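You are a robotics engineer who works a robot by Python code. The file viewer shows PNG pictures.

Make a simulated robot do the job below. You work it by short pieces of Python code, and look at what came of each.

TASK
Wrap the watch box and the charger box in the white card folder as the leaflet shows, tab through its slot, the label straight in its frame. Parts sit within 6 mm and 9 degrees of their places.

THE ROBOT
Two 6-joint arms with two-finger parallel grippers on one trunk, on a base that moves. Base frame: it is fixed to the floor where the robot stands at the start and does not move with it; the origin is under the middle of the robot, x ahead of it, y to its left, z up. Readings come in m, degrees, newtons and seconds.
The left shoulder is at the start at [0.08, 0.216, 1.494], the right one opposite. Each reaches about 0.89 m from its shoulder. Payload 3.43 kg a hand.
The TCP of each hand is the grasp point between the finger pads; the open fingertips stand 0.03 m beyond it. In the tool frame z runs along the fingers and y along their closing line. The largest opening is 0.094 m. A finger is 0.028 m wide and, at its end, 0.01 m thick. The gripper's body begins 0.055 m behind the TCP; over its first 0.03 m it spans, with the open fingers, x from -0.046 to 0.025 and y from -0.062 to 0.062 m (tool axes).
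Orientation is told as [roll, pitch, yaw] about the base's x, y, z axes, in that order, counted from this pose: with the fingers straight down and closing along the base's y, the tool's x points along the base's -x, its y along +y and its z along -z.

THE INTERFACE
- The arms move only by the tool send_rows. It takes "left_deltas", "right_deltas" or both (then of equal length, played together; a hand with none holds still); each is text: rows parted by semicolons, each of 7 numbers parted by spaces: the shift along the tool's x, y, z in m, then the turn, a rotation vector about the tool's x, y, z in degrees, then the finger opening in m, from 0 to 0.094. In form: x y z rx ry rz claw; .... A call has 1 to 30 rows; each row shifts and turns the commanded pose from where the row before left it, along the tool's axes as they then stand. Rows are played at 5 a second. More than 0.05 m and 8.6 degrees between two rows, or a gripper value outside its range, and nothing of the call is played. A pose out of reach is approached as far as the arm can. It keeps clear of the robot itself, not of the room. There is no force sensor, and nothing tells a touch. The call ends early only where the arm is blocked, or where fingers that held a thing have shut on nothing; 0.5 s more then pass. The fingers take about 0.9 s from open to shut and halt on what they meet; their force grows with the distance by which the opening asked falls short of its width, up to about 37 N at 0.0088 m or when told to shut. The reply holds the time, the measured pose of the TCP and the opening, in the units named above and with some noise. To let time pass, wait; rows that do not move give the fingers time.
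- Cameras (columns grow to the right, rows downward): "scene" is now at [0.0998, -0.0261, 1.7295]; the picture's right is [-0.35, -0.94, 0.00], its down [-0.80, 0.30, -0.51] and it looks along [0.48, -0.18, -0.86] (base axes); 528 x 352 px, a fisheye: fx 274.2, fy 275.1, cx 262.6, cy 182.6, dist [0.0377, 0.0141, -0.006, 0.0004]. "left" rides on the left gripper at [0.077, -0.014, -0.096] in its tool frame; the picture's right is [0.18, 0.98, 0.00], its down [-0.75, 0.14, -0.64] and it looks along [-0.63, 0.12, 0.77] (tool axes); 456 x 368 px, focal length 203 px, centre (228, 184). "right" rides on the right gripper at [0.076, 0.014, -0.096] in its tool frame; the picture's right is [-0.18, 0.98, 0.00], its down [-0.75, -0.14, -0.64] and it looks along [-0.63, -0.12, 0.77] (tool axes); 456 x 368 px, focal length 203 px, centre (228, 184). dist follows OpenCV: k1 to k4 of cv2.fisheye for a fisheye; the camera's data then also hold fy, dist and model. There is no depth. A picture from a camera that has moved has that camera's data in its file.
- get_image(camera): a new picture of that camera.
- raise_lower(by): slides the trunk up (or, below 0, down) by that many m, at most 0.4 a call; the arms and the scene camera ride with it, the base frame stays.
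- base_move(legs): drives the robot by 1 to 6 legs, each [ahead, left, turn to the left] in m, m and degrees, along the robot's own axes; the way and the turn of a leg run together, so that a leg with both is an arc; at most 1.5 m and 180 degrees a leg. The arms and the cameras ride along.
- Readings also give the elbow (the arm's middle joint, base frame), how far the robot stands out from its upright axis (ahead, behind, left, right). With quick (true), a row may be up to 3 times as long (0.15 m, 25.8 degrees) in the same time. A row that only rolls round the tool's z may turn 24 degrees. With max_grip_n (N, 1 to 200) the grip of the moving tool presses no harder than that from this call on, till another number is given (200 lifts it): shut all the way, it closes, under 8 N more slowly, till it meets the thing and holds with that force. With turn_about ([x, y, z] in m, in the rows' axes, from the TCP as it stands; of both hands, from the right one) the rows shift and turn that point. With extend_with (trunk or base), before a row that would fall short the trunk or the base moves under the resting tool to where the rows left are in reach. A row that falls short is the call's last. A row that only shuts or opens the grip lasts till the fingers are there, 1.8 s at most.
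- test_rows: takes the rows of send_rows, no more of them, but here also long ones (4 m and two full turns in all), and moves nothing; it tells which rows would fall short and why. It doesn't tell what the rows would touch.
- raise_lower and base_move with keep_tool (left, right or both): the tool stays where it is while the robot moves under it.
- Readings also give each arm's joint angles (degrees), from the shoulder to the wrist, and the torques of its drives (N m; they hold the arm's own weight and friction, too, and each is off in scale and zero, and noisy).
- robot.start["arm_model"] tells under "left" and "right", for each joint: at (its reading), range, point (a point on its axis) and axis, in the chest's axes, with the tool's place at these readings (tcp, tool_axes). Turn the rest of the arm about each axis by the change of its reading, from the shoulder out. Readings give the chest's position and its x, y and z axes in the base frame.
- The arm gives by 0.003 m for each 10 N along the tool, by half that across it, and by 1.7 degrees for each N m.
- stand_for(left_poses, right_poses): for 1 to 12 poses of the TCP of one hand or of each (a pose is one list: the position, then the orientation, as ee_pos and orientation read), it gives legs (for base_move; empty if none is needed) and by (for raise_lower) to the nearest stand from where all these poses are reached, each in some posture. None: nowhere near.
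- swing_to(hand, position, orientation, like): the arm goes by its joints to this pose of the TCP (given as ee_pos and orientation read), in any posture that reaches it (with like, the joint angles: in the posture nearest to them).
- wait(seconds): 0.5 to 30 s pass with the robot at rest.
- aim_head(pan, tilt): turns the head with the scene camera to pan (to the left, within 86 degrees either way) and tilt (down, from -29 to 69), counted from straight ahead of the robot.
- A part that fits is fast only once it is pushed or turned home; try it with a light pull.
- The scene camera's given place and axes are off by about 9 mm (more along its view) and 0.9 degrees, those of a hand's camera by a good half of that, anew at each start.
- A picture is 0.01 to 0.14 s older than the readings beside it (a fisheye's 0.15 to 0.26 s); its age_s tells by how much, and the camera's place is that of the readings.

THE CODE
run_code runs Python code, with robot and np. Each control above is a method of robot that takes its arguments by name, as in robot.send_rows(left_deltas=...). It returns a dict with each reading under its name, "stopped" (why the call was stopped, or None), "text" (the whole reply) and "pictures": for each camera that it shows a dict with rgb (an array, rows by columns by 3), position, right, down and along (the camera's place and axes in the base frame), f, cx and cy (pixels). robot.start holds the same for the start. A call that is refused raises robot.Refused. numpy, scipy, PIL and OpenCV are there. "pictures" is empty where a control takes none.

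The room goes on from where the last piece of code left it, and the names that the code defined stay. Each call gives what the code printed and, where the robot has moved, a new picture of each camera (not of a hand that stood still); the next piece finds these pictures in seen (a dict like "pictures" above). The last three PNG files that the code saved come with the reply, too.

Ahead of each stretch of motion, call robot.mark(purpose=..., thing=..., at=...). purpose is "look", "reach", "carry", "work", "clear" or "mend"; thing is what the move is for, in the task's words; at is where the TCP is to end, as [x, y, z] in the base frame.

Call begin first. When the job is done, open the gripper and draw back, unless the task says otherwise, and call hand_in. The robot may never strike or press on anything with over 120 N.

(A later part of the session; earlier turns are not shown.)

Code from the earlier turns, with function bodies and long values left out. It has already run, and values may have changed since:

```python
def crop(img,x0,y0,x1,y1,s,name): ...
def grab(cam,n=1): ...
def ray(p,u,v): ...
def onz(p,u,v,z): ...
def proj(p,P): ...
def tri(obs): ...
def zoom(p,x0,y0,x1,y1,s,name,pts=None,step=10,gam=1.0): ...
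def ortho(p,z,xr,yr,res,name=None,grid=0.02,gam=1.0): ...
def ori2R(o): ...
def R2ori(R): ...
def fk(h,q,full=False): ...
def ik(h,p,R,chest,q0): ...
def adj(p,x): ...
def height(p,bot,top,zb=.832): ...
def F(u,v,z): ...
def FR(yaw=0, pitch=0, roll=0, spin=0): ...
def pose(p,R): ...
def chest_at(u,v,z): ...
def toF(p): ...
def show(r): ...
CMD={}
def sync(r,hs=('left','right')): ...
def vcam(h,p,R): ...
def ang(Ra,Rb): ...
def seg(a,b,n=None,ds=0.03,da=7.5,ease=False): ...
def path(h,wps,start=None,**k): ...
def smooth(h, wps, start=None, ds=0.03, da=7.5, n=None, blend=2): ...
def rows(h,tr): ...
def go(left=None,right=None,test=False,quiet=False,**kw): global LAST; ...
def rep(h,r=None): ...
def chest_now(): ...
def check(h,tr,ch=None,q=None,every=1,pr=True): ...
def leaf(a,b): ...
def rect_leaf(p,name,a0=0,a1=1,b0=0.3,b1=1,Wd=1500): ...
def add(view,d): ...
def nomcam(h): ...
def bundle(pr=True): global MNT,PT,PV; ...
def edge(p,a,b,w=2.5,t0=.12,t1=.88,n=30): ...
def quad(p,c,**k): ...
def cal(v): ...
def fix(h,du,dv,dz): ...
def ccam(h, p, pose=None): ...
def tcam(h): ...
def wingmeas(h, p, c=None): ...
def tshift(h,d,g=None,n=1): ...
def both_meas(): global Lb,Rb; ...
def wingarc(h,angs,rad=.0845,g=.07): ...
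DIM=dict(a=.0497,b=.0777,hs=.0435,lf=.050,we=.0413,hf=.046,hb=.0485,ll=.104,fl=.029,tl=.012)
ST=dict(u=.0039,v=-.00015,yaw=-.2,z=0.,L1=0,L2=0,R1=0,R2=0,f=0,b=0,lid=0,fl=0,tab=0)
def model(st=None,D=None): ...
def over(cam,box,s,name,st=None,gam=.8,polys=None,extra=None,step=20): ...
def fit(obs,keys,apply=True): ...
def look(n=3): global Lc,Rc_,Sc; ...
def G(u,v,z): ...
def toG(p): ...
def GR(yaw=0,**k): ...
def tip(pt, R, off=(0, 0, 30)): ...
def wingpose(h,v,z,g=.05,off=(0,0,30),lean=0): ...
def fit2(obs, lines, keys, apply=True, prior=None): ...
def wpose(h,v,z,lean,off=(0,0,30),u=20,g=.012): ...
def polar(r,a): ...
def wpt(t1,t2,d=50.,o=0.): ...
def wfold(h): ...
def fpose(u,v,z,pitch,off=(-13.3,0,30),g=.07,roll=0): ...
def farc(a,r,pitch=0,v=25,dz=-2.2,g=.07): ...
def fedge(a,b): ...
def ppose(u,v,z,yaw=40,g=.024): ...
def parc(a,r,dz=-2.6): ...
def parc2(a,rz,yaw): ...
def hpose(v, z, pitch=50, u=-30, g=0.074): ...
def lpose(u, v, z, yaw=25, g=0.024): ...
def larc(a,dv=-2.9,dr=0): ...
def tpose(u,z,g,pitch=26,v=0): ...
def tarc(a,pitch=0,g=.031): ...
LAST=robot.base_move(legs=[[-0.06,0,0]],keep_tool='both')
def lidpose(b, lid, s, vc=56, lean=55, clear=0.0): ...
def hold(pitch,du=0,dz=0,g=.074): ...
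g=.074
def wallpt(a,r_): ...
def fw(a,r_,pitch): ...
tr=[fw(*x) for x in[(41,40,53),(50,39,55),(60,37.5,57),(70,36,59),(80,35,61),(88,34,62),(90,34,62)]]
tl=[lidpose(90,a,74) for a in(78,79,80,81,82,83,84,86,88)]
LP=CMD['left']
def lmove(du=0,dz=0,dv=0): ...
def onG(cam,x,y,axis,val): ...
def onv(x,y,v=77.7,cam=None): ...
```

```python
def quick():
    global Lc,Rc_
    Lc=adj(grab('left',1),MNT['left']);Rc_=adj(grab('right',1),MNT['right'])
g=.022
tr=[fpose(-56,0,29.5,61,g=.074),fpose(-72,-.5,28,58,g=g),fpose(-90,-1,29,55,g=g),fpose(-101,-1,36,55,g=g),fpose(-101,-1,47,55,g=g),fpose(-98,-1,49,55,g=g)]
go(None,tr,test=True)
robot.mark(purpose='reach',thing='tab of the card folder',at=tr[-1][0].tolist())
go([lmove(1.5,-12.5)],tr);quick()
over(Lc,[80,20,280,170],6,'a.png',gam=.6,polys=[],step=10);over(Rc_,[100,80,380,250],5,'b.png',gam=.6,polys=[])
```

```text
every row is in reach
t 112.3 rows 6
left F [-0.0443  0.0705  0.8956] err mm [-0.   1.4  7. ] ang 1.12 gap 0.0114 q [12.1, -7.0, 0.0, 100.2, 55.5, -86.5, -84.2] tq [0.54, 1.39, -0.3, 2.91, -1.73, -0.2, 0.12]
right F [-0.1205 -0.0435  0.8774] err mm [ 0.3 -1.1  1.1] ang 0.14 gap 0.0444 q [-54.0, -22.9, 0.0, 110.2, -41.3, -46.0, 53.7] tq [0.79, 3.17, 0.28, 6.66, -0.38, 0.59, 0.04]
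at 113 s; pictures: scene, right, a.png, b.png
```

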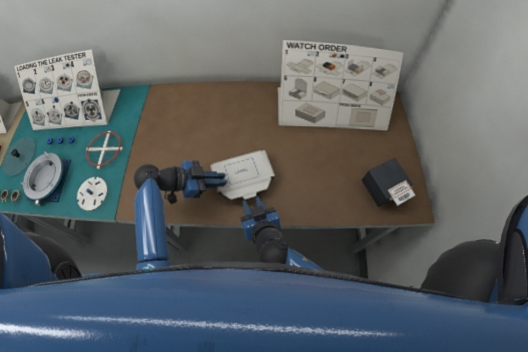

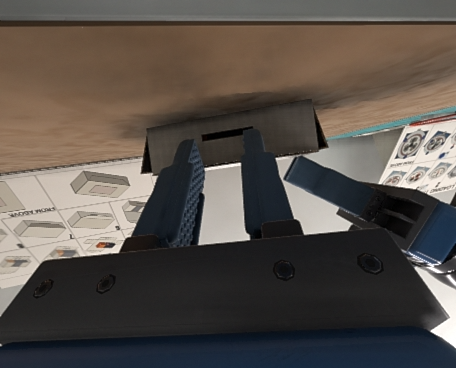

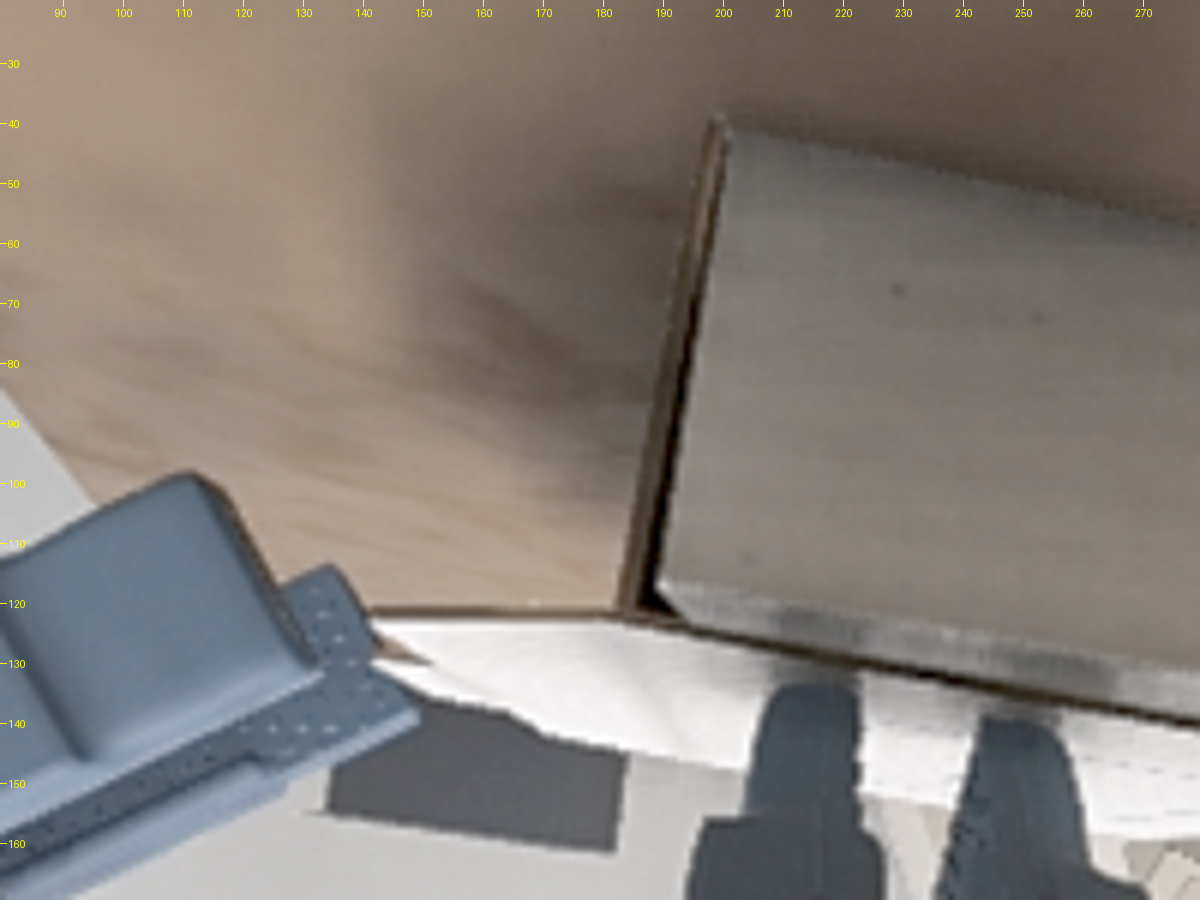

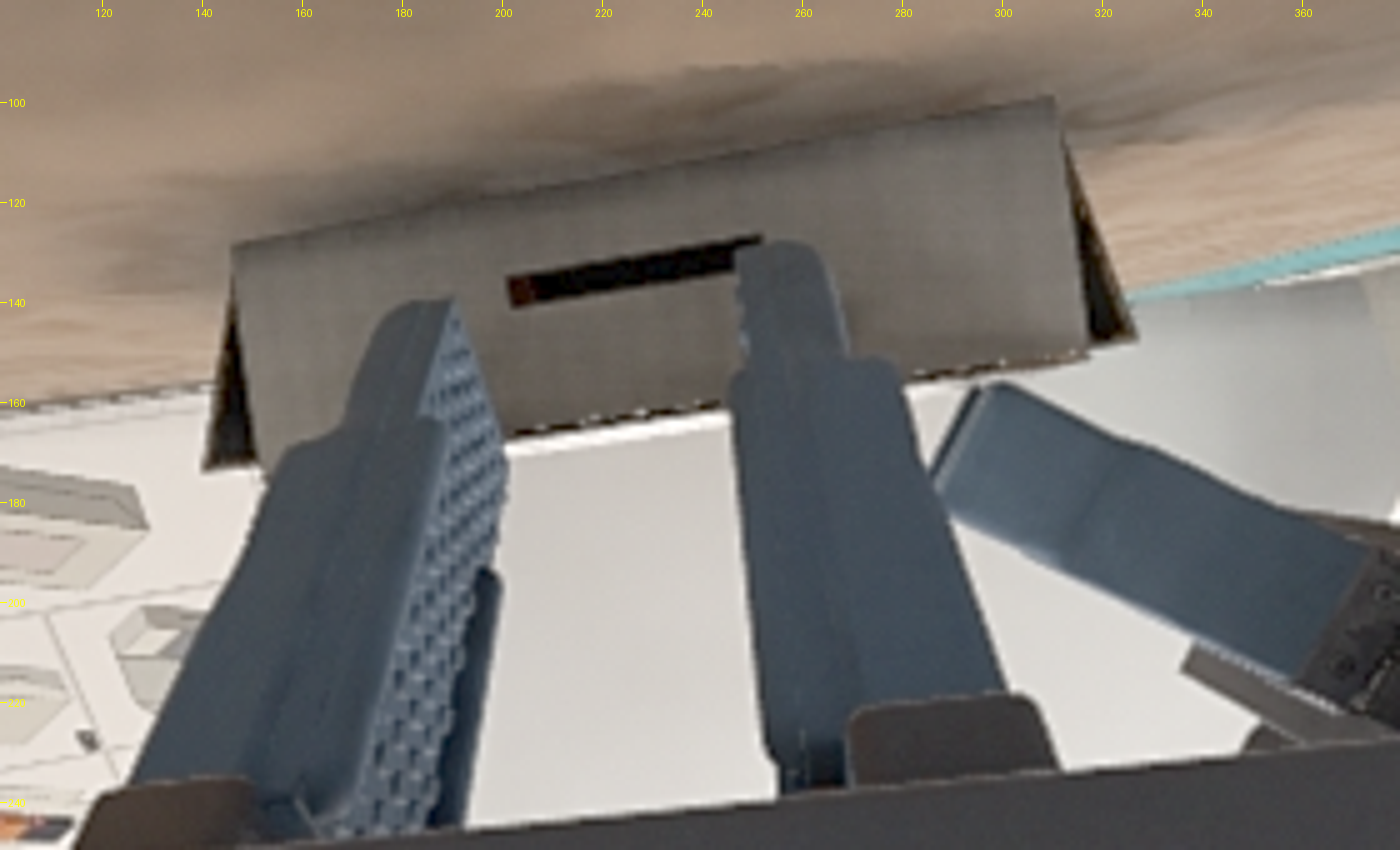

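```python
import inspect
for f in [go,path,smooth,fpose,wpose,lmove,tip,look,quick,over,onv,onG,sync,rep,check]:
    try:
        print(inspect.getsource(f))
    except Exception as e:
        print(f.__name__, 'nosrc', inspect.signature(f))
```

```text
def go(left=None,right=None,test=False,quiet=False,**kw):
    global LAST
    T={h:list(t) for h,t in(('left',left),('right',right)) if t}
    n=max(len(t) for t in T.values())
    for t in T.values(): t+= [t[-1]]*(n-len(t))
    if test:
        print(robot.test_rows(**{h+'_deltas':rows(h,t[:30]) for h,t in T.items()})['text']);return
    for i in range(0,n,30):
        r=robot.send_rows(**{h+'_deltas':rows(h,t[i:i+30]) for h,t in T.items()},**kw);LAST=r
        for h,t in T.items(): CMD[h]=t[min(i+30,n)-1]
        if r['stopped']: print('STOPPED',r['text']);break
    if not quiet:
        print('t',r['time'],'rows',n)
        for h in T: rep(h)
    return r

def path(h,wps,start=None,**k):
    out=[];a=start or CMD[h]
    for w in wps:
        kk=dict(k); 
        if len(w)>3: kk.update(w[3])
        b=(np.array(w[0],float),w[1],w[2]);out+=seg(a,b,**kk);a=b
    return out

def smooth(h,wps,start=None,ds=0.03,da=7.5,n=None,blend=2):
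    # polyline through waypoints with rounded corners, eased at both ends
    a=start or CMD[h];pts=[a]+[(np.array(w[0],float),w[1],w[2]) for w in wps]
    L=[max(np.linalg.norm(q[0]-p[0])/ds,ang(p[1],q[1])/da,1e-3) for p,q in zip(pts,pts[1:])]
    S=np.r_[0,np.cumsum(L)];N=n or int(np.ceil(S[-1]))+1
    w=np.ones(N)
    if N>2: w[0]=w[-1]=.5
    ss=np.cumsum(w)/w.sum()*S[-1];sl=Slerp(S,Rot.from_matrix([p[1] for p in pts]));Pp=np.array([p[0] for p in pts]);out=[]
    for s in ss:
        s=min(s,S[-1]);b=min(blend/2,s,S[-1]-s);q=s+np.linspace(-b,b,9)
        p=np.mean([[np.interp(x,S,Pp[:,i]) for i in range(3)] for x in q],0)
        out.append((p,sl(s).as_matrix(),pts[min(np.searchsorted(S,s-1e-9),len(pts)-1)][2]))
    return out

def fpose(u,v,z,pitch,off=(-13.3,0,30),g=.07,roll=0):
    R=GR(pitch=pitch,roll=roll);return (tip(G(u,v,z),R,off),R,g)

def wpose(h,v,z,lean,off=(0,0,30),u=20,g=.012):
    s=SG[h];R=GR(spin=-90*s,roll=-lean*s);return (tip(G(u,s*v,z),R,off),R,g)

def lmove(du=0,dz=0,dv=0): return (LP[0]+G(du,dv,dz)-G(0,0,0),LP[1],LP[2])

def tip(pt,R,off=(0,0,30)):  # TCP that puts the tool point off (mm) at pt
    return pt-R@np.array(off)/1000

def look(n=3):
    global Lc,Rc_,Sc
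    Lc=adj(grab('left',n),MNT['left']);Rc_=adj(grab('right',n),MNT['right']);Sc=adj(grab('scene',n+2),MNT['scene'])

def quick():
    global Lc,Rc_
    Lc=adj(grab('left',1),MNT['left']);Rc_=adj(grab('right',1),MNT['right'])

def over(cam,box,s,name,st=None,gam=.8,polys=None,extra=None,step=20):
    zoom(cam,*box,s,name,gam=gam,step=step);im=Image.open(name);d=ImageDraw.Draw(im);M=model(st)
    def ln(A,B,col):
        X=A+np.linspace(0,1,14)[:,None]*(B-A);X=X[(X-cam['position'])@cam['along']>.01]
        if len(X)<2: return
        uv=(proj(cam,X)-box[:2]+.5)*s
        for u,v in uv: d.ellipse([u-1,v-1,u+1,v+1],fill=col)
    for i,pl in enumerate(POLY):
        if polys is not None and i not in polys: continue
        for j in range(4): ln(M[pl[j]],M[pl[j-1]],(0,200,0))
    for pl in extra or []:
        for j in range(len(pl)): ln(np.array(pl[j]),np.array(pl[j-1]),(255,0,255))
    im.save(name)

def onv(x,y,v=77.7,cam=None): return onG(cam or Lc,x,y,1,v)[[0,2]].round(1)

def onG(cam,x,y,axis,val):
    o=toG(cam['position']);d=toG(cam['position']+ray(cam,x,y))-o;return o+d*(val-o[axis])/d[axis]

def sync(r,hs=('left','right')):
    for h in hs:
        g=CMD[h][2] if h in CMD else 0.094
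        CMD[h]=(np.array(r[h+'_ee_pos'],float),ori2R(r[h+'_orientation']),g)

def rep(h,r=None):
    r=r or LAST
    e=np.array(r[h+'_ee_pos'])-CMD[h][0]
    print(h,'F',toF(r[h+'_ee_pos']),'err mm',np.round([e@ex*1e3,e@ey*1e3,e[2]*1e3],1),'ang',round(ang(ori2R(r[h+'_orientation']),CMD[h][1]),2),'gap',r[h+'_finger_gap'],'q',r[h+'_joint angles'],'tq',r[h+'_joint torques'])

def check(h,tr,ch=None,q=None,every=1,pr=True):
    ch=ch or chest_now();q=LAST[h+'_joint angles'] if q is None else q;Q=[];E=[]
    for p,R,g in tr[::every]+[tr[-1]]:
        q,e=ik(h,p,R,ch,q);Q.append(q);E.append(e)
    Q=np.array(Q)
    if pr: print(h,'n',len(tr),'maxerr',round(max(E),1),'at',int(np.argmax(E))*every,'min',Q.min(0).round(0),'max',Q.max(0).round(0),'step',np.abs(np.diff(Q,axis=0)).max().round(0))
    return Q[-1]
at 113 s; pictures: none, as the robot has not moved
```

```python
look()
zoom(Lc,0,0,456,368,2.5,'l.png',gam=.8,step=40)
zoom(Rc_,0,0,456,368,2.5,'r.png',gam=.8,step=40)
zoom(Sc,0,0,528,352,2,'s.png',gam=.8,step=40)
rep('left');rep('right')
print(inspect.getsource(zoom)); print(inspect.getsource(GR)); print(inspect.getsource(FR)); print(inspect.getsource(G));print(DIM,ST); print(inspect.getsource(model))
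```

```text
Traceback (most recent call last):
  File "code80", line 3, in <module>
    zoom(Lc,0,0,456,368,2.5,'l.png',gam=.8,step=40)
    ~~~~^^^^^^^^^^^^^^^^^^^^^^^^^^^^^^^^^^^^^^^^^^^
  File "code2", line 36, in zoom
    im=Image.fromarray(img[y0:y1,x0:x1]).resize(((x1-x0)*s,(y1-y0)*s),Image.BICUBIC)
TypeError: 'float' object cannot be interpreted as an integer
at 113 s; pictures: none, as the robot has not moved
```

```python
zoom(Lc,0,0,456,368,3,'l.png',gam=.8,step=40)
zoom(Rc_,0,0,456,368,3,'r.png',gam=.8,step=40)
zoom(Sc,0,0,528,352,2,'s.png',gam=.8,step=40)
rep('left');rep('right')
print(DIM,ST)
```

```text
left F [-0.0443  0.0705  0.8956] err mm [-0.   1.4  7. ] ang 1.12 gap 0.0114 q [12.1, -7.0, 0.0, 100.2, 55.5, -86.5, -84.2] tq [0.54, 1.39, -0.3, 2.91, -1.73, -0.2, 0.12]
right F [-0.1205 -0.0435  0.8774] err mm [ 0.3 -1.1  1.1] ang 0.14 gap 0.0444 q [-54.0, -22.9, 0.0, 110.2, -41.3, -46.0, 53.7] tq [0.79, 3.17, 0.28, 6.66, -0.38, 0.59, 0.04]
{'a': 0.0497, 'b': 0.0777, 'hs': 0.0435, 'lf': 0.05, 'we': 0.0413, 'hf': 0.046, 'hb': 0.0485, 'll': 0.1052, 'fl': 0.0283, 'tl': 0.012} {'u': 0.0023818404431825563, 'v': -0.0002045628269739735, 'yaw': 18.46218247234688, 'z': 0.0, 'L1': 80, 'L2': 93, 'R1': 78, 'R2': 95, 'f': 90, 'b': 90, 'lid': 90, 'fl': 0, 'tab': 0}
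at 113 s; pictures: l.png, r.png, s.png
```

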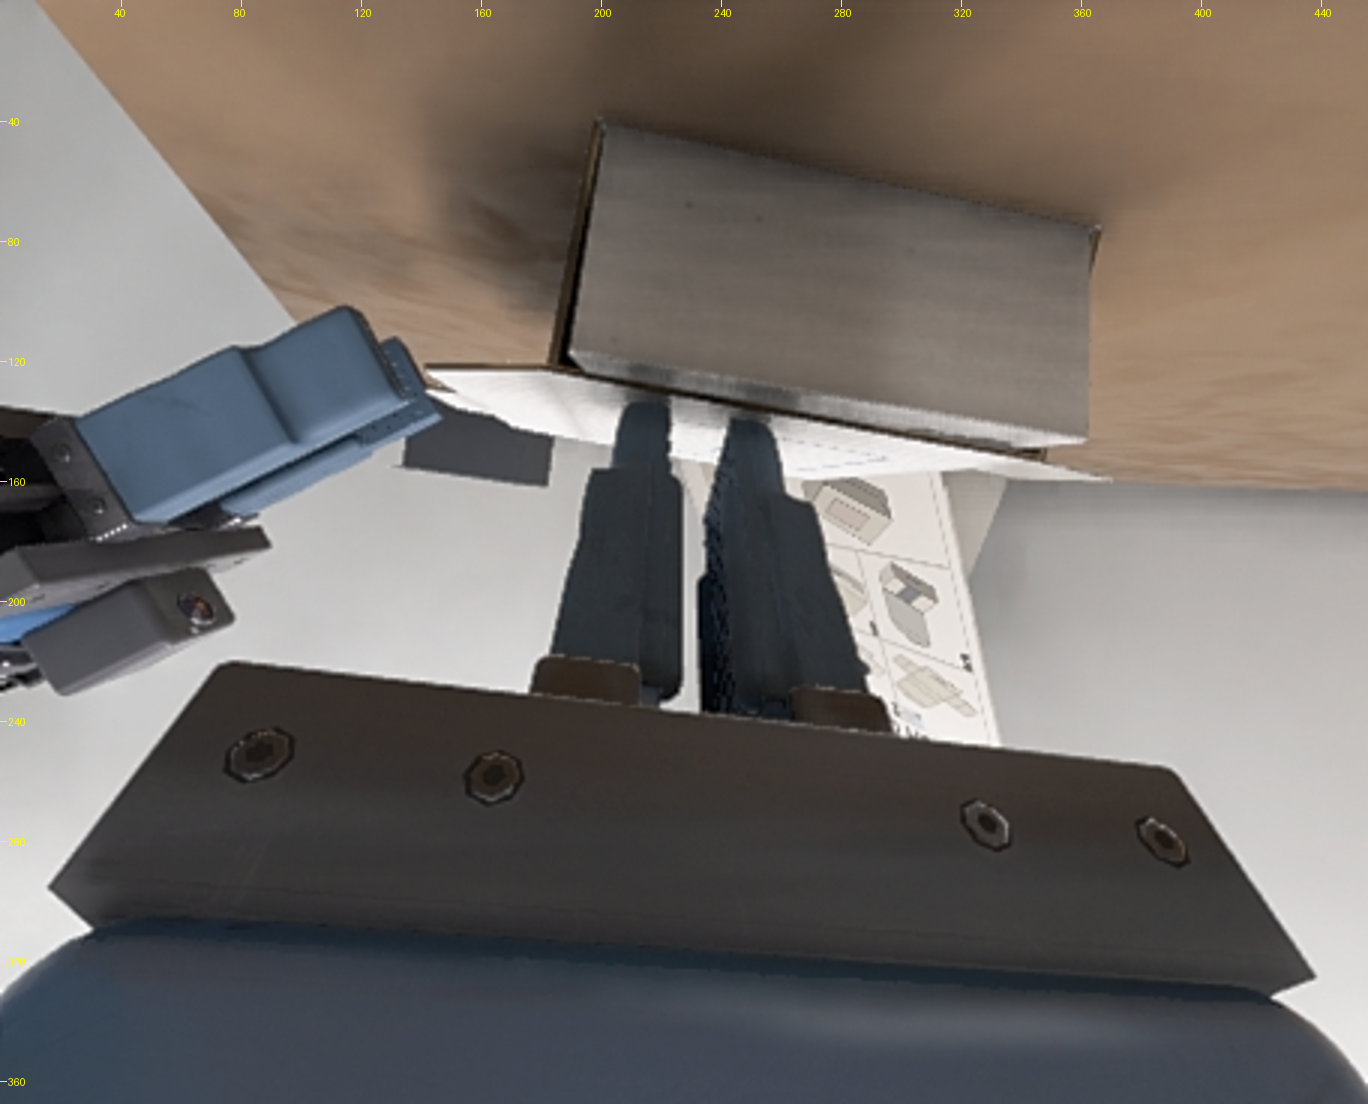

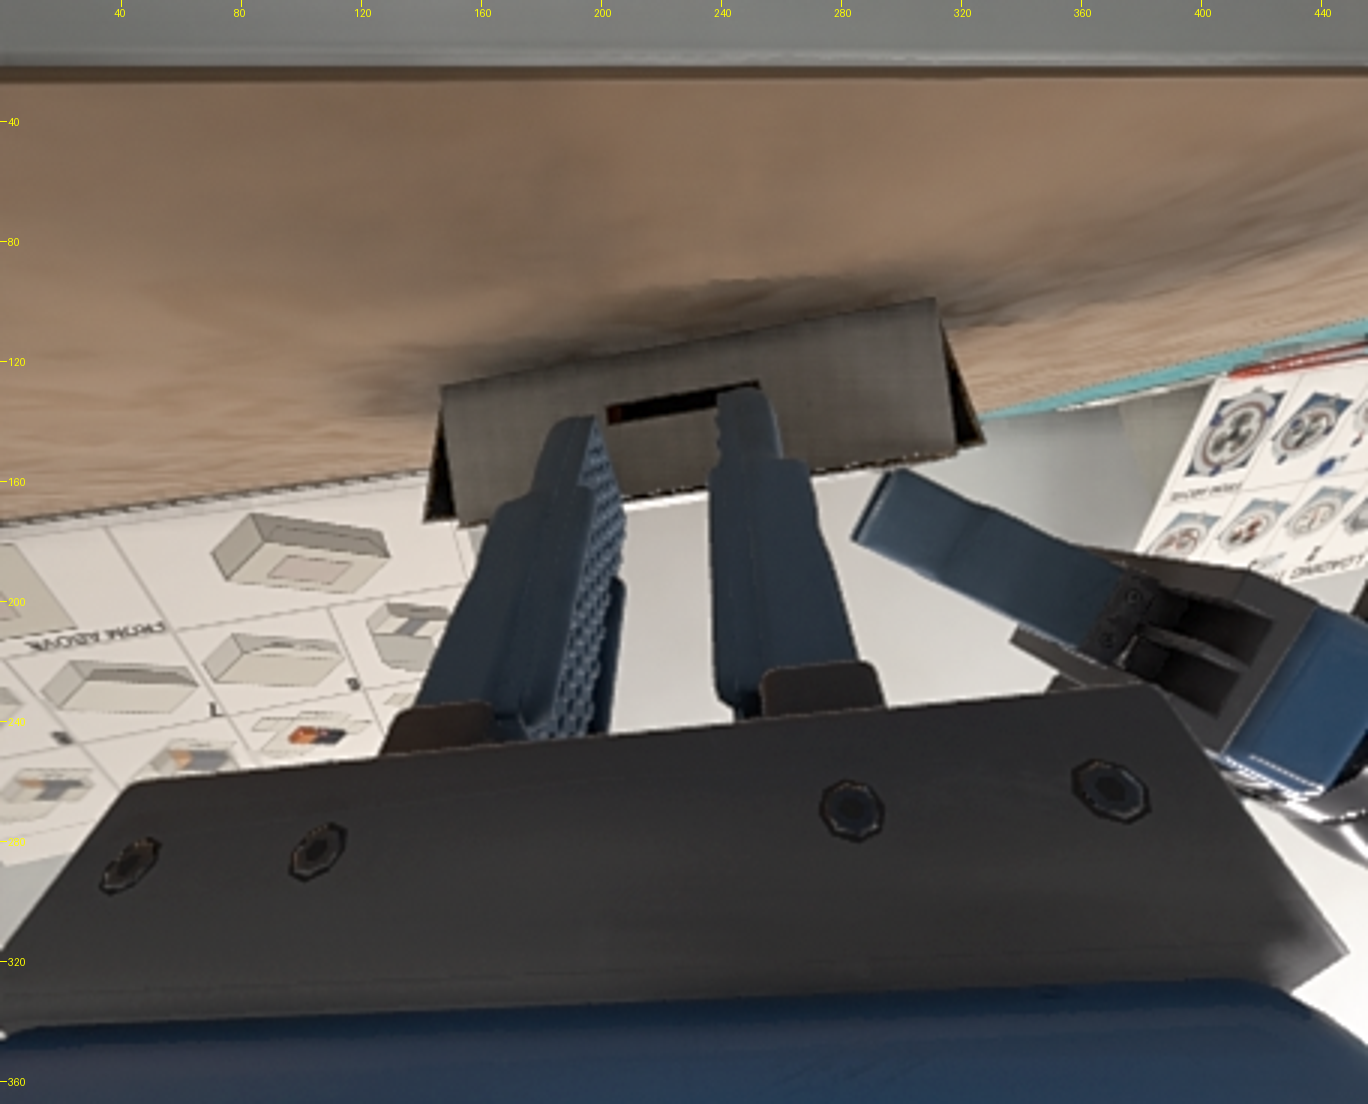

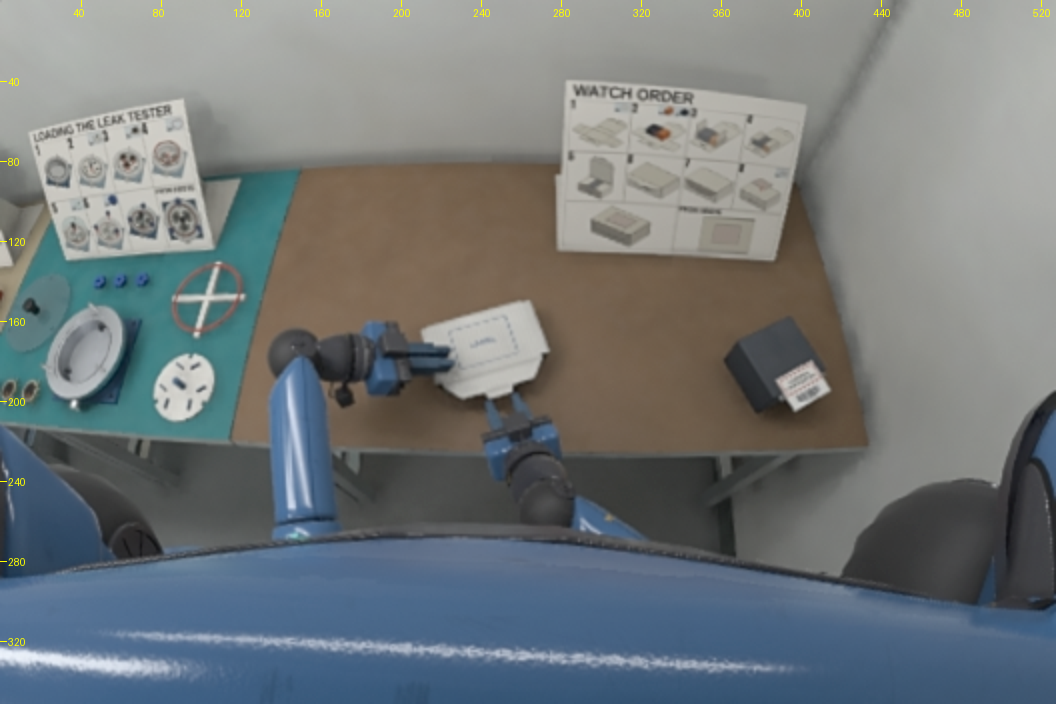

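```python
r=robot.get_image(camera='right');print(r.get('right_finger_gap'))
g=.022
tr=[fpose(-94,-1,49,55,g=g),fpose(-90.5,-1,47.5,55,g=g),fpose(-89,-1,43,55,g=g),fpose(-87.5,-1,38.5,55,g=g),fpose(-86,-1,35,55,g=g)]
robot.mark(purpose='work',thing='tab of the white card folder',at=[float(x) for x in fpose(-72,-1,36,55,g=g)[0]])
go(None,tr,max_grip_n=20)
look(2)
zoom(Lc,90,50,230,160,8,'l.png',gam=.8,step=10)
zoom(Rc_,130,60,340,200,6,'r.png',gam=.8,step=10)
```

```text
None
t 114.3 rows 5
right F [-0.1098 -0.0394  0.8635] err mm [-0.4 -0.8  1.2] ang 0.41 gap 0.0212 q [-52.3, -21.1, 0.0, 106.3, -41.9, -43.1, 54.1] tq [0.86, 3.15, 0.51, 6.52, -0.57, 0.42, 0.09]
at 114 s; pictures: scene, right, l.png, r.png
```

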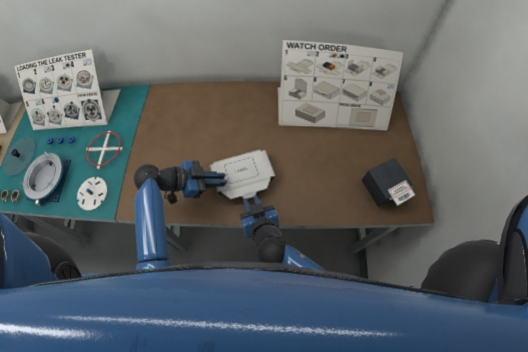

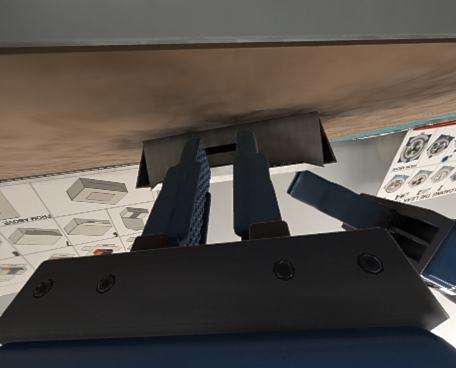

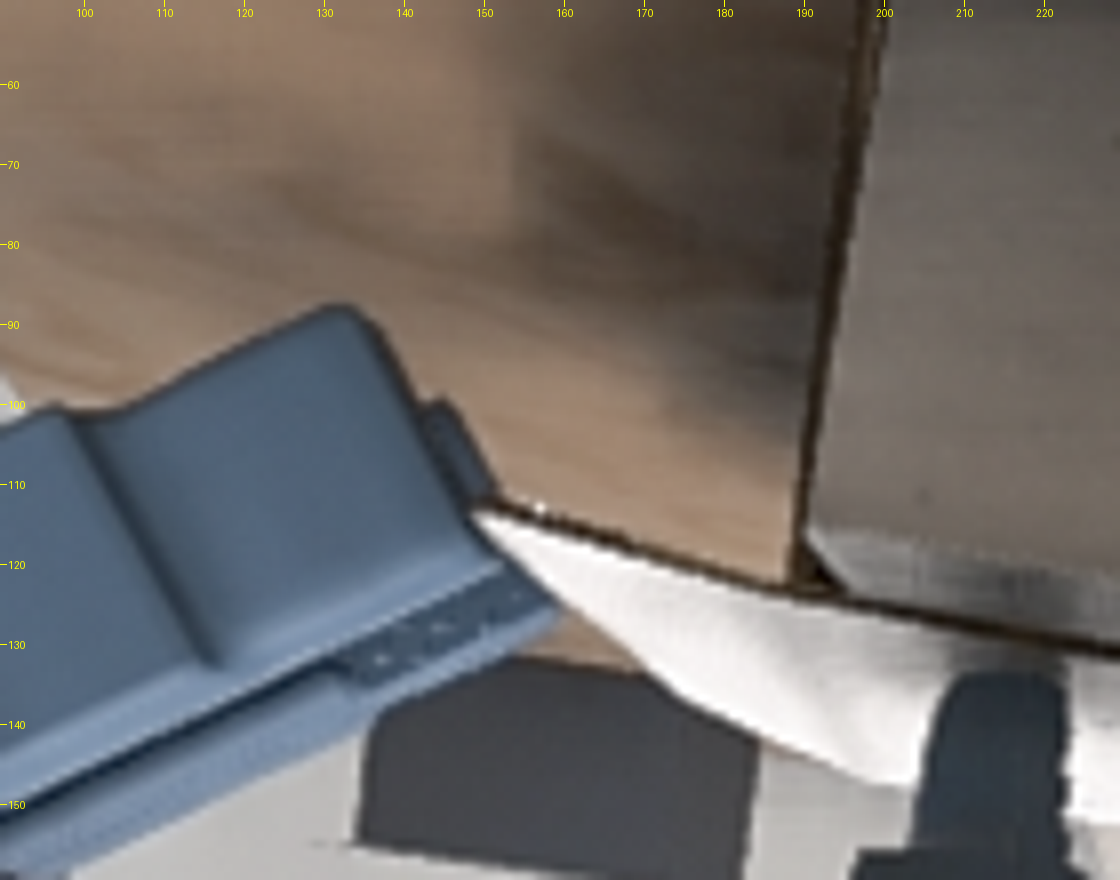

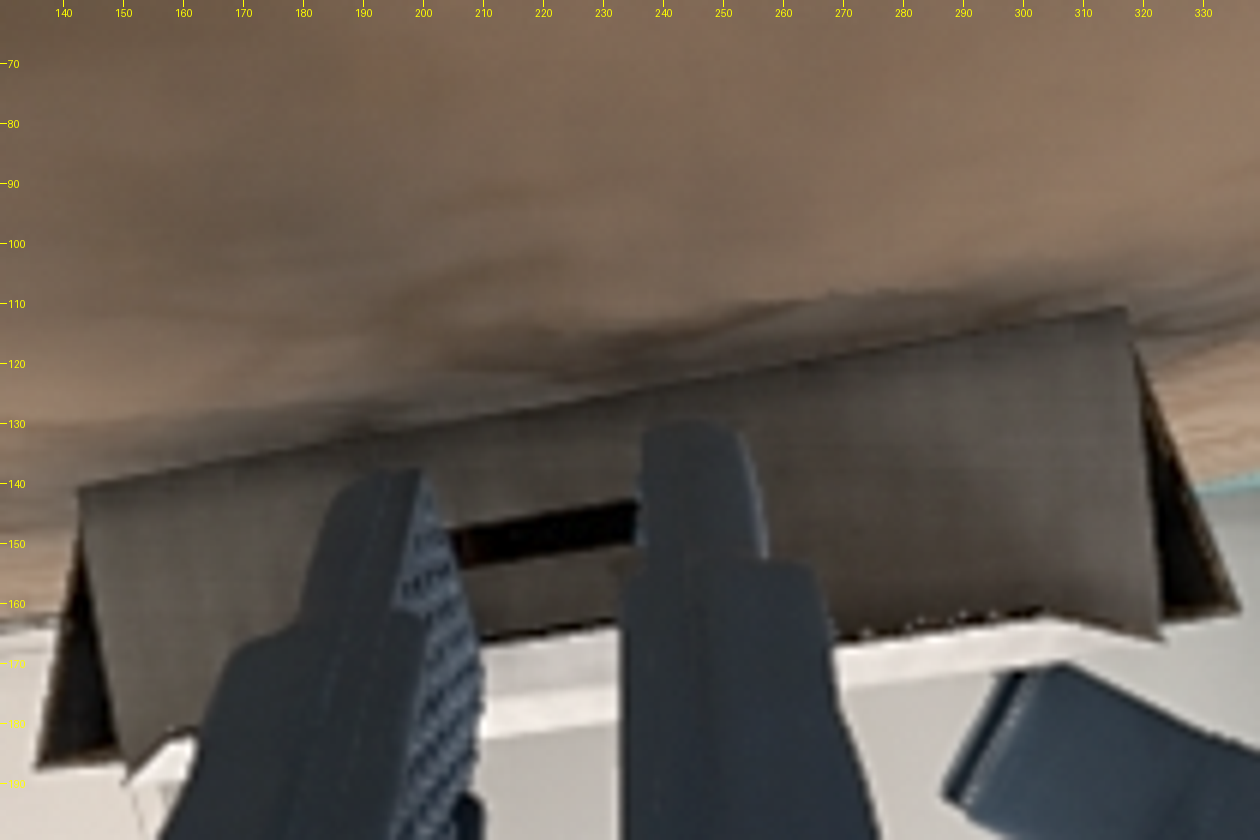

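```python
def flapm(H=(-53.8,45),al=0,th=0,L=27.5,tl=12.2,vc=-1):
    a=np.radians(al);t=np.radians(al+th)
    T=np.array(H)+L*np.array([-np.cos(a),-np.sin(a)]);E=T+tl*np.array([-np.cos(t),-np.sin(t)])
    P=lambda q,v:G(q[0],v+vc,q[1])
    return [[P(H,77.7),P(T,56.5),P(T,-56.5),P(H,-77.7)],[P(T,21.3),P(E,17.2),P(E,-17.2),P(T,-21.3)]],T,E
print('Lcam',toG(Lc['position']),'Rcam',toG(Rc_['position']))
for al,th in((5,50),(10,35),(15,30)):
    pl,T,E=flapm(al=al,th=th);print(al,th,T,E);print(proj(Rc_,np.array(pl[0]+pl[1])).round(1).tolist());print(proj(Lc,np.array(pl[0]+pl[1])).round(1).tolist())
pl,T,E=flapm(al=10,th=35)
over(Lc,[120,80,220,160],11,'l.png',polys=[],extra=pl,step=10)
over(Rc_,[130,120,340,210],6,'r.png',polys=[],extra=pl,step=10)
```

```text
Lcam [-35.1014 195.5533  67.9713] Rcam [-228.432    16.7856   34.1132]
5 50 [-81.1954  42.6032] [-88.193   32.6096]
[[325.5, 166.5], [307.7, 168.0], [155.5, 189.5], [148.0, 191.5], [257.2, 175.2], [249.5, 162.1], [200.8, 169.4], [199.9, 183.3]]
[[178.5, 117.9], [140.4, 114.1], [170.7, 136.9], [194.5, 144.2], [154.2, 124.5], [148.2, 111.8], [158.0, 120.5], [164.8, 132.4]]
10 35 [-80.8822  40.2247] [-89.5089  31.598 ]
[[325.5, 166.5], [307.2, 164.6], [155.1, 186.4], [148.0, 191.5], [256.7, 171.9], [249.3, 160.6], [200.1, 168.0], [199.5, 180.1]]
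[[178.5, 117.9], [141.3, 110.4], [171.2, 134.9], [194.5, 144.2], [154.9, 121.6], [146.7, 110.3], [156.7, 119.3], [165.3, 130.1]]
15 30 [-80.363   37.8825] [-88.9897  29.2558]
[[325.5, 166.5], [306.6, 161.3], [154.9, 183.3], [148.0, 191.5], [256.3, 168.6], [248.8, 157.1], [199.8, 164.6], [199.2, 176.9]]
[[178.5, 117.9], [142.5, 106.8], [171.9, 133.0], [194.5, 144.2], [155.9, 118.8], [147.6, 107.5], [157.5, 117.0], [166.1, 127.9]]
at 114 s; pictures: l.png, r.png
```

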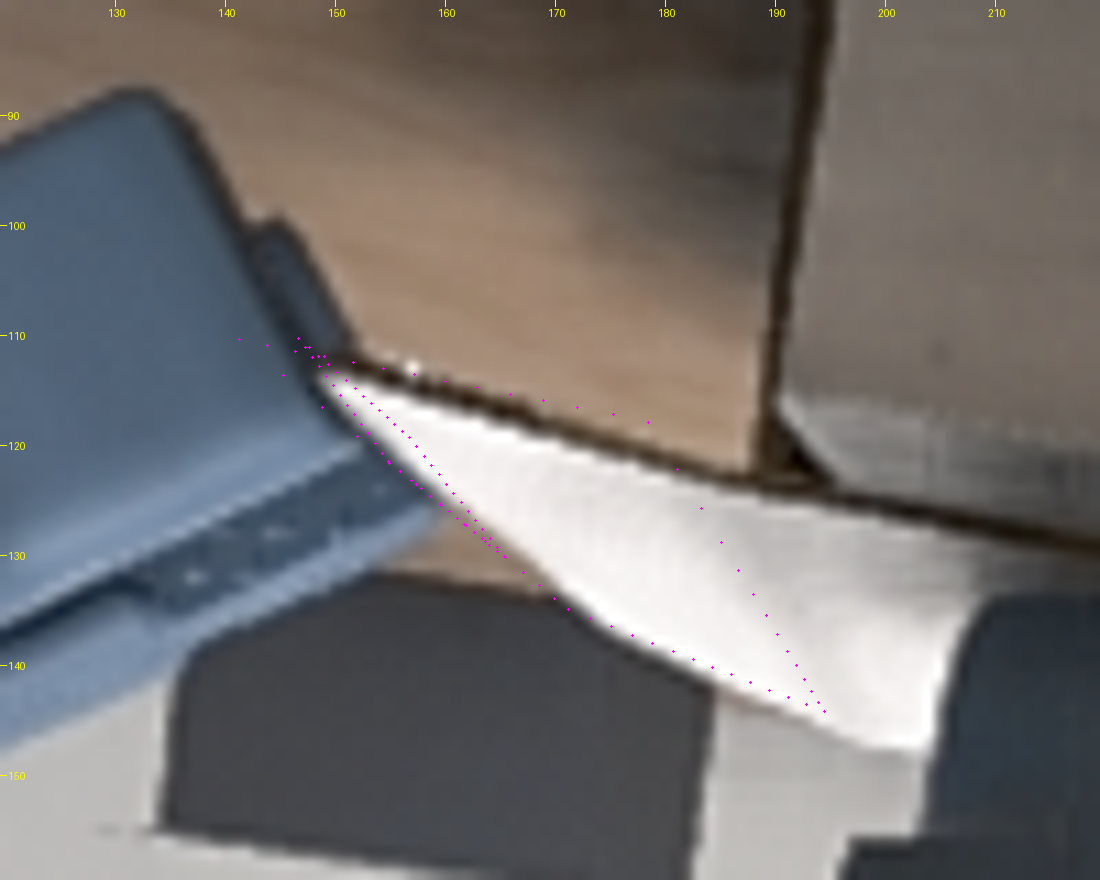

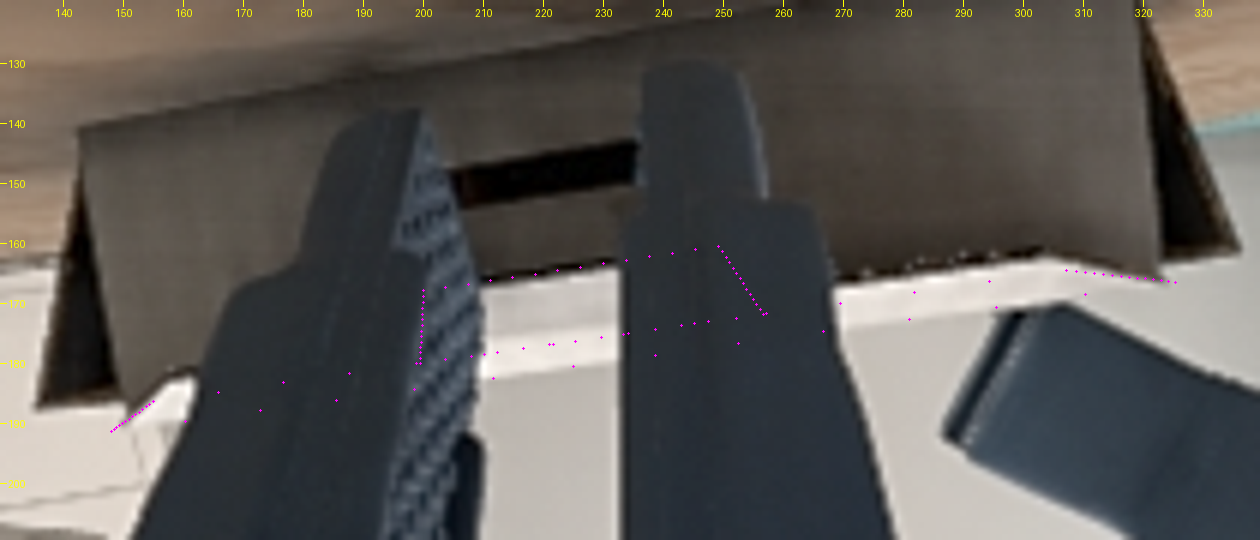

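```python
over(Lc,[130,20,390,180],5,'l.png',polys=[0],extra=pl,step=10)
print(onv(199,39),onv(189.5,122),onv(185,121),onv(366,75),onv(370,159.5))
print(onG(Rc_,322.5,166,1,76.7),onG(Rc_,150.5,190,1,-78.7),onG(Rc_,303,161,1,55.5),onG(Rc_,158,181.5,1,-57.5))
print(LAST['left_ee_pos'],LAST['left_orientation']);rep('left')
```

```text
[-48.    2.2] [-47.4  46.4] [-49.9  46.3] [51.7  1.8] [65.4 50.5]
[-46.956   76.7     44.6448] [-48.9173 -78.7     44.2663] [-70.6129  55.5     37.5326] [-74.7165 -57.5     36.9446]
[0.5607, 0.1294, 0.8956] [0.8, -56.0, -59.5]
left F [-0.0446  0.0706  0.8956] err mm [-0.3  1.4  7. ] ang 1.12 gap 0.0114 q [12.0, -7.0, 0.0, 100.2, 55.5, -86.5, -84.2] tq [0.65, 1.38, -0.3, 2.99, -1.61, -0.2, 0.07]
at 114 s; pictures: l.png
```

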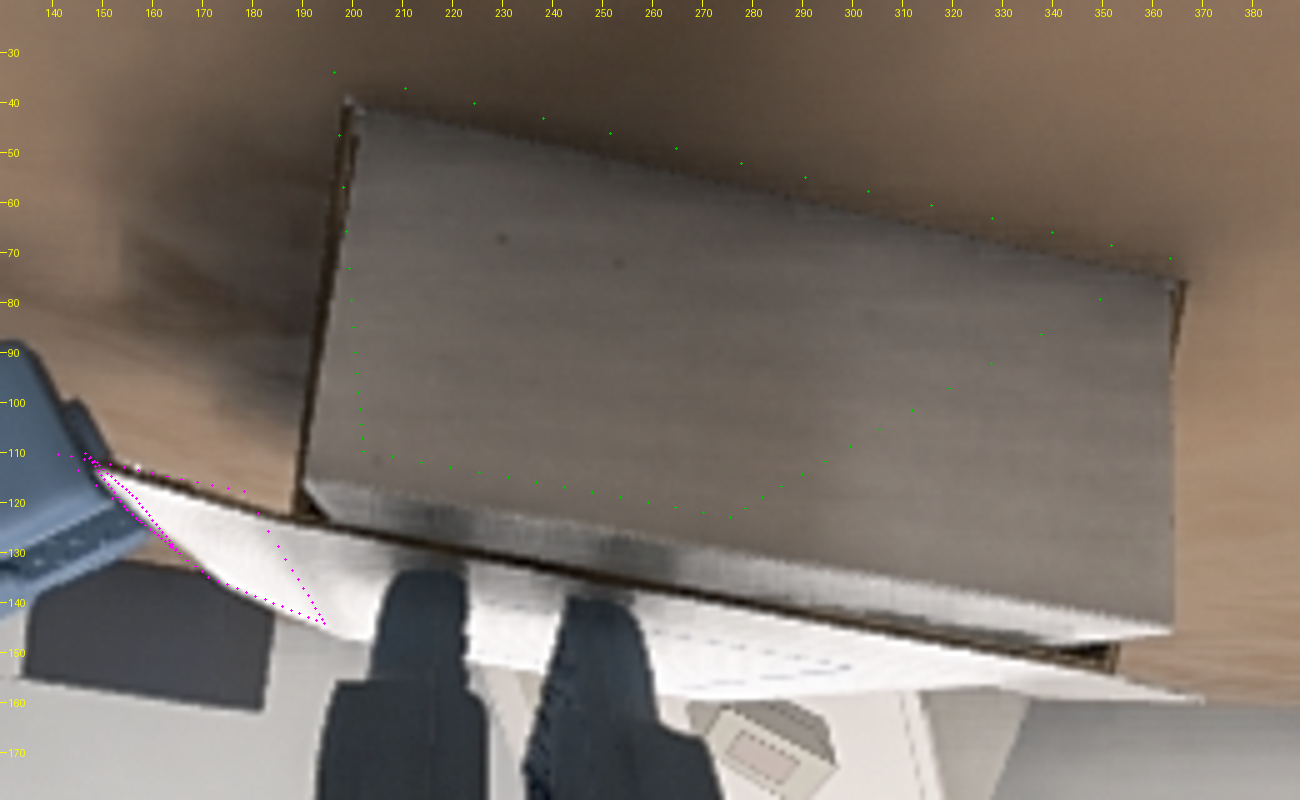

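```python
print('T near',onv(148.5,112.5,55.5),'T far',onv(174,137,-57.5),'H far',onv(198,147,-78.7))
print('finger near -x',onv(153,119.5,12),'far -x',onv(160,125.5,-12), 'near +x',onv(134,87,20),'far +x',onv(145.5,99,-12))
def fing(h='right',r=None):
    r=r or LAST;p=np.array(r[h+'_ee_pos']);R=ori2R(r[h+'_orientation']);gp=r[h+'_finger_gap']*500
    return [[p+R@np.array([x,s*y,30])/1000 for x,y in((-13.3,gp),(-13.3,gp+10),(13.3,gp+10),(13.3,gp))] for s in(1,-1)]
print([toG(x).round(1) for f in fing() for x in f])
pl,T,E=flapm(H=(-50.5,45.5),al=12,th=25)
over(Lc,[120,80,220,160],11,'l.png',polys=[],extra=pl+fing(),step=10)
```

```text
T near [-76.3  40.8] T far [-77.4  42.1] H far [-48.8  47.9]
finger near -x [-84.8  37.4] far -x [-84.2  38. ] near +x [-99.9  16.2] far +x [-100.3   15.7]
[array([-86.6,   9. ,  36.4]), array([-86.6,  19. ,  36.4]), array([-101.7,   19. ,   14.5]), array([-101.7,    9. ,   14.5]), array([-86.6, -12.2,  36.4]), array([-86.6, -22.2,  36.4]), array([-101.7,  -22.2,   14.5]), array([-101.7,  -12.2,   14.5])]
at 114 s; pictures: l.png
```

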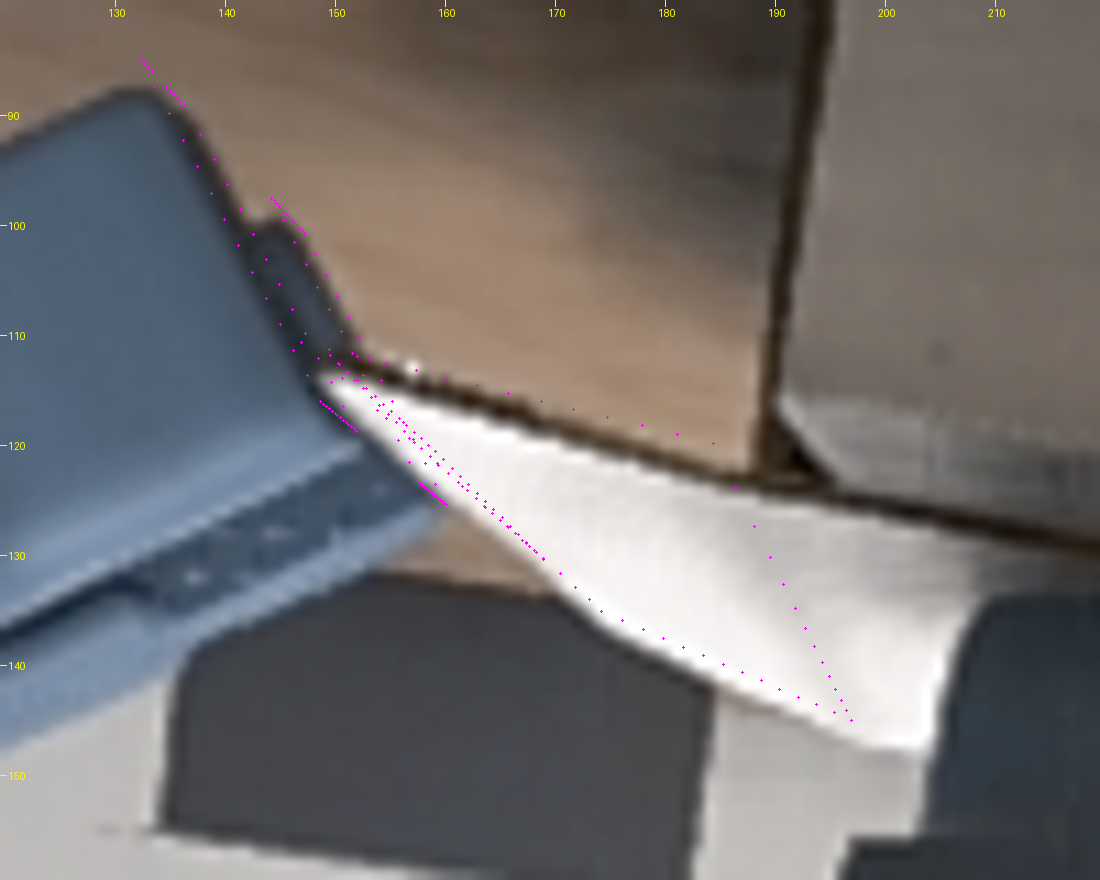

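```python
tr=[fpose(-84,-1,32.8,55,g=g),fpose(-81.5,-1,31.8,55,g=g),fpose(-78.5,-1,31.8,55,g=g)]
go(None,tr)
look(2)
pl,T,E=flapm(H=(-50.5,45.5),al=6,th=84)
over(Lc,[120,80,220,160],11,'l.png',polys=[],extra=pl+fing(),step=10)
over(Rc_,[130,120,340,210],6,'r.png',polys=[],extra=pl,step=10)
```

```text
t 115.2 rows 3
right F [-0.1046 -0.0377  0.8592] err mm [-2.3 -1.5  0.1] ang 0.36 gap 0.0213 q [-51.4, -20.3, 0.0, 105.2, -41.3, -42.3, 53.1] tq [1.63, 5.1, 0.16, 7.65, -0.62, 0.46, 0.06]
at 115 s; pictures: scene, right, l.png, r.png
```

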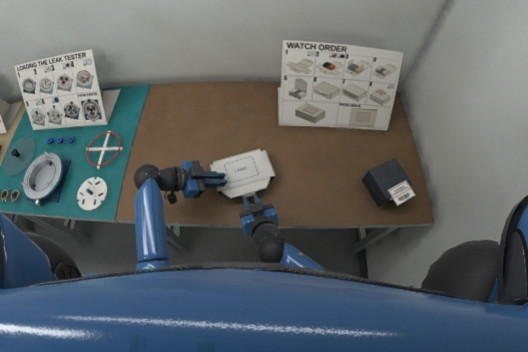

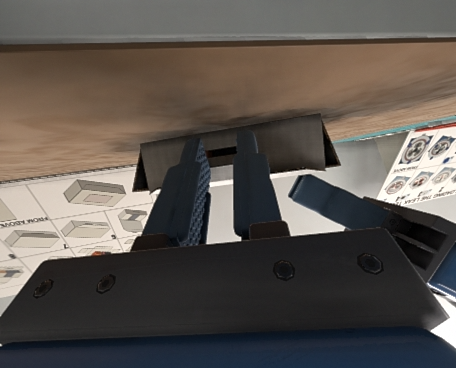

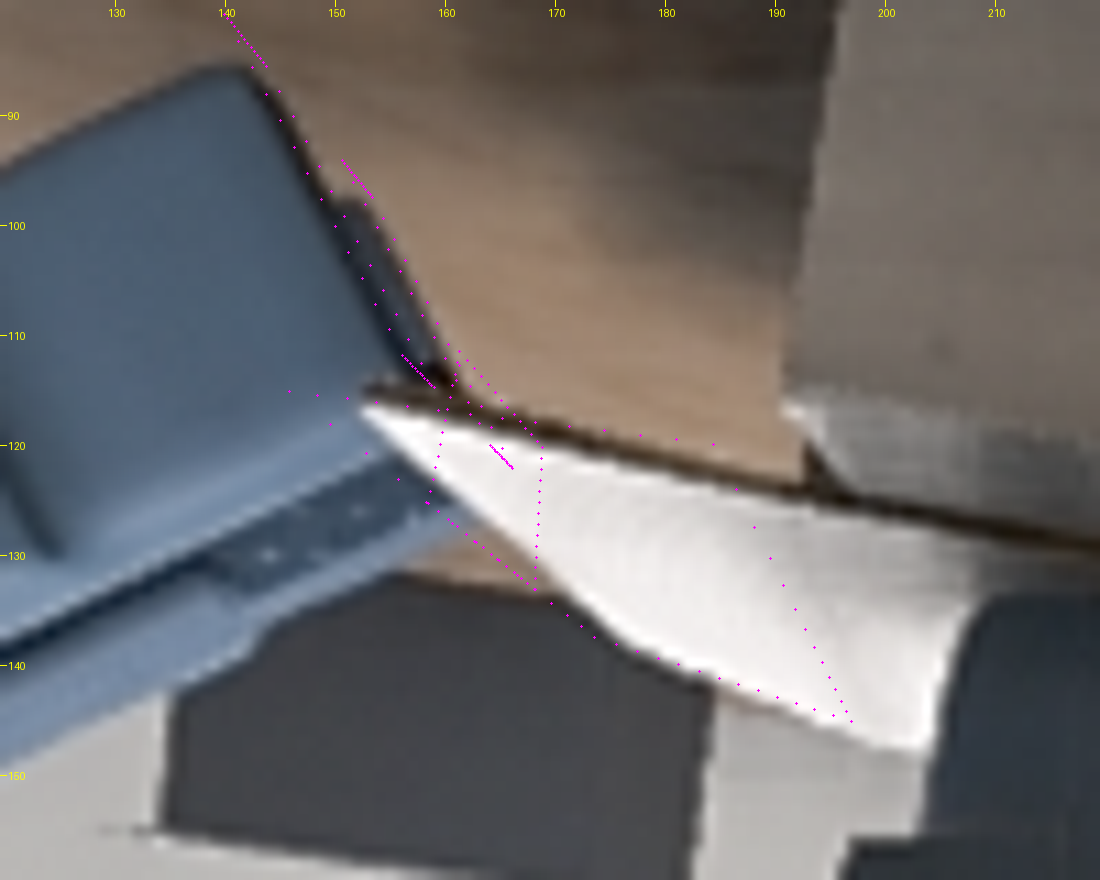

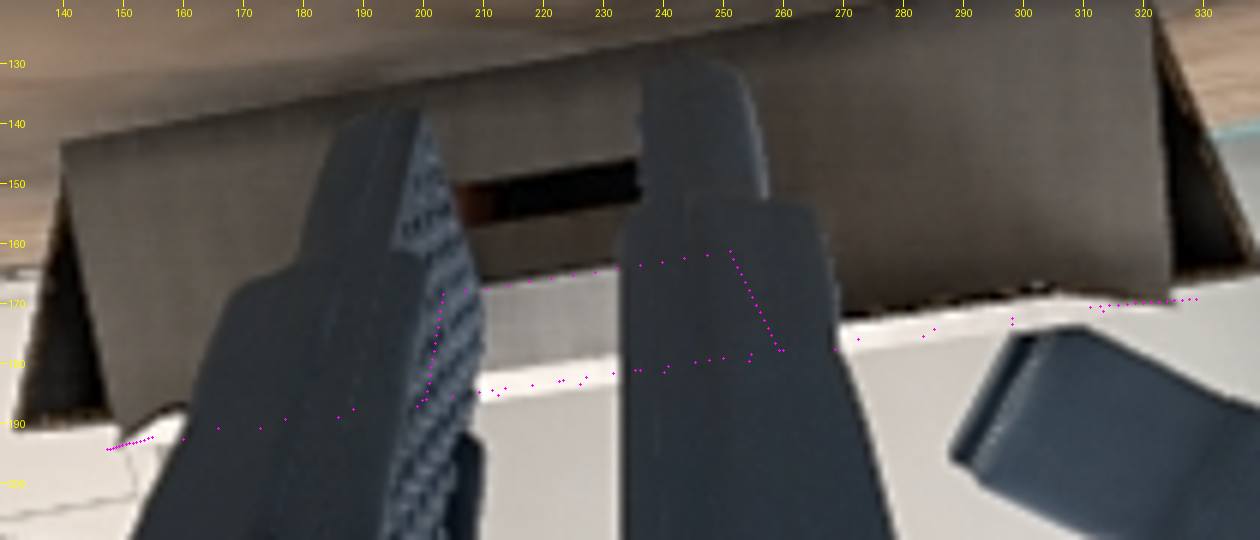

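```python
tr=[fpose(-75.5,-1,32.0,55,g=g),fpose(-72.5,-1,32.6,55,g=g),fpose(-69.5,-1,33.5,55,g=g)]
go(None,tr)
look(2)
pl,T,E=flapm(H=(-48.5,45.5),al=3,th=100)
over(Lc,[120,80,220,160],11,'l.png',polys=[],extra=pl+fing(),step=10)
over(Rc_,[130,120,340,210],6,'r.png',polys=[],extra=pl,step=10)
zoom(Lc,130,20,390,180,4,'s.png',gam=.8)
```

```text
t 116.3 rows 3
right F [-0.094  -0.0346  0.8618] err mm [-0.3 -1.2  1. ] ang 0.22 gap 0.0213 q [-50.1, -19.0, 0.0, 104.6, -39.8, -42.1, 51.0] tq [0.7, 5.48, 0.17, 7.83, -0.52, 0.71, 0.07]
at 116 s; pictures: scene, right, l.png, r.png, s.png
```

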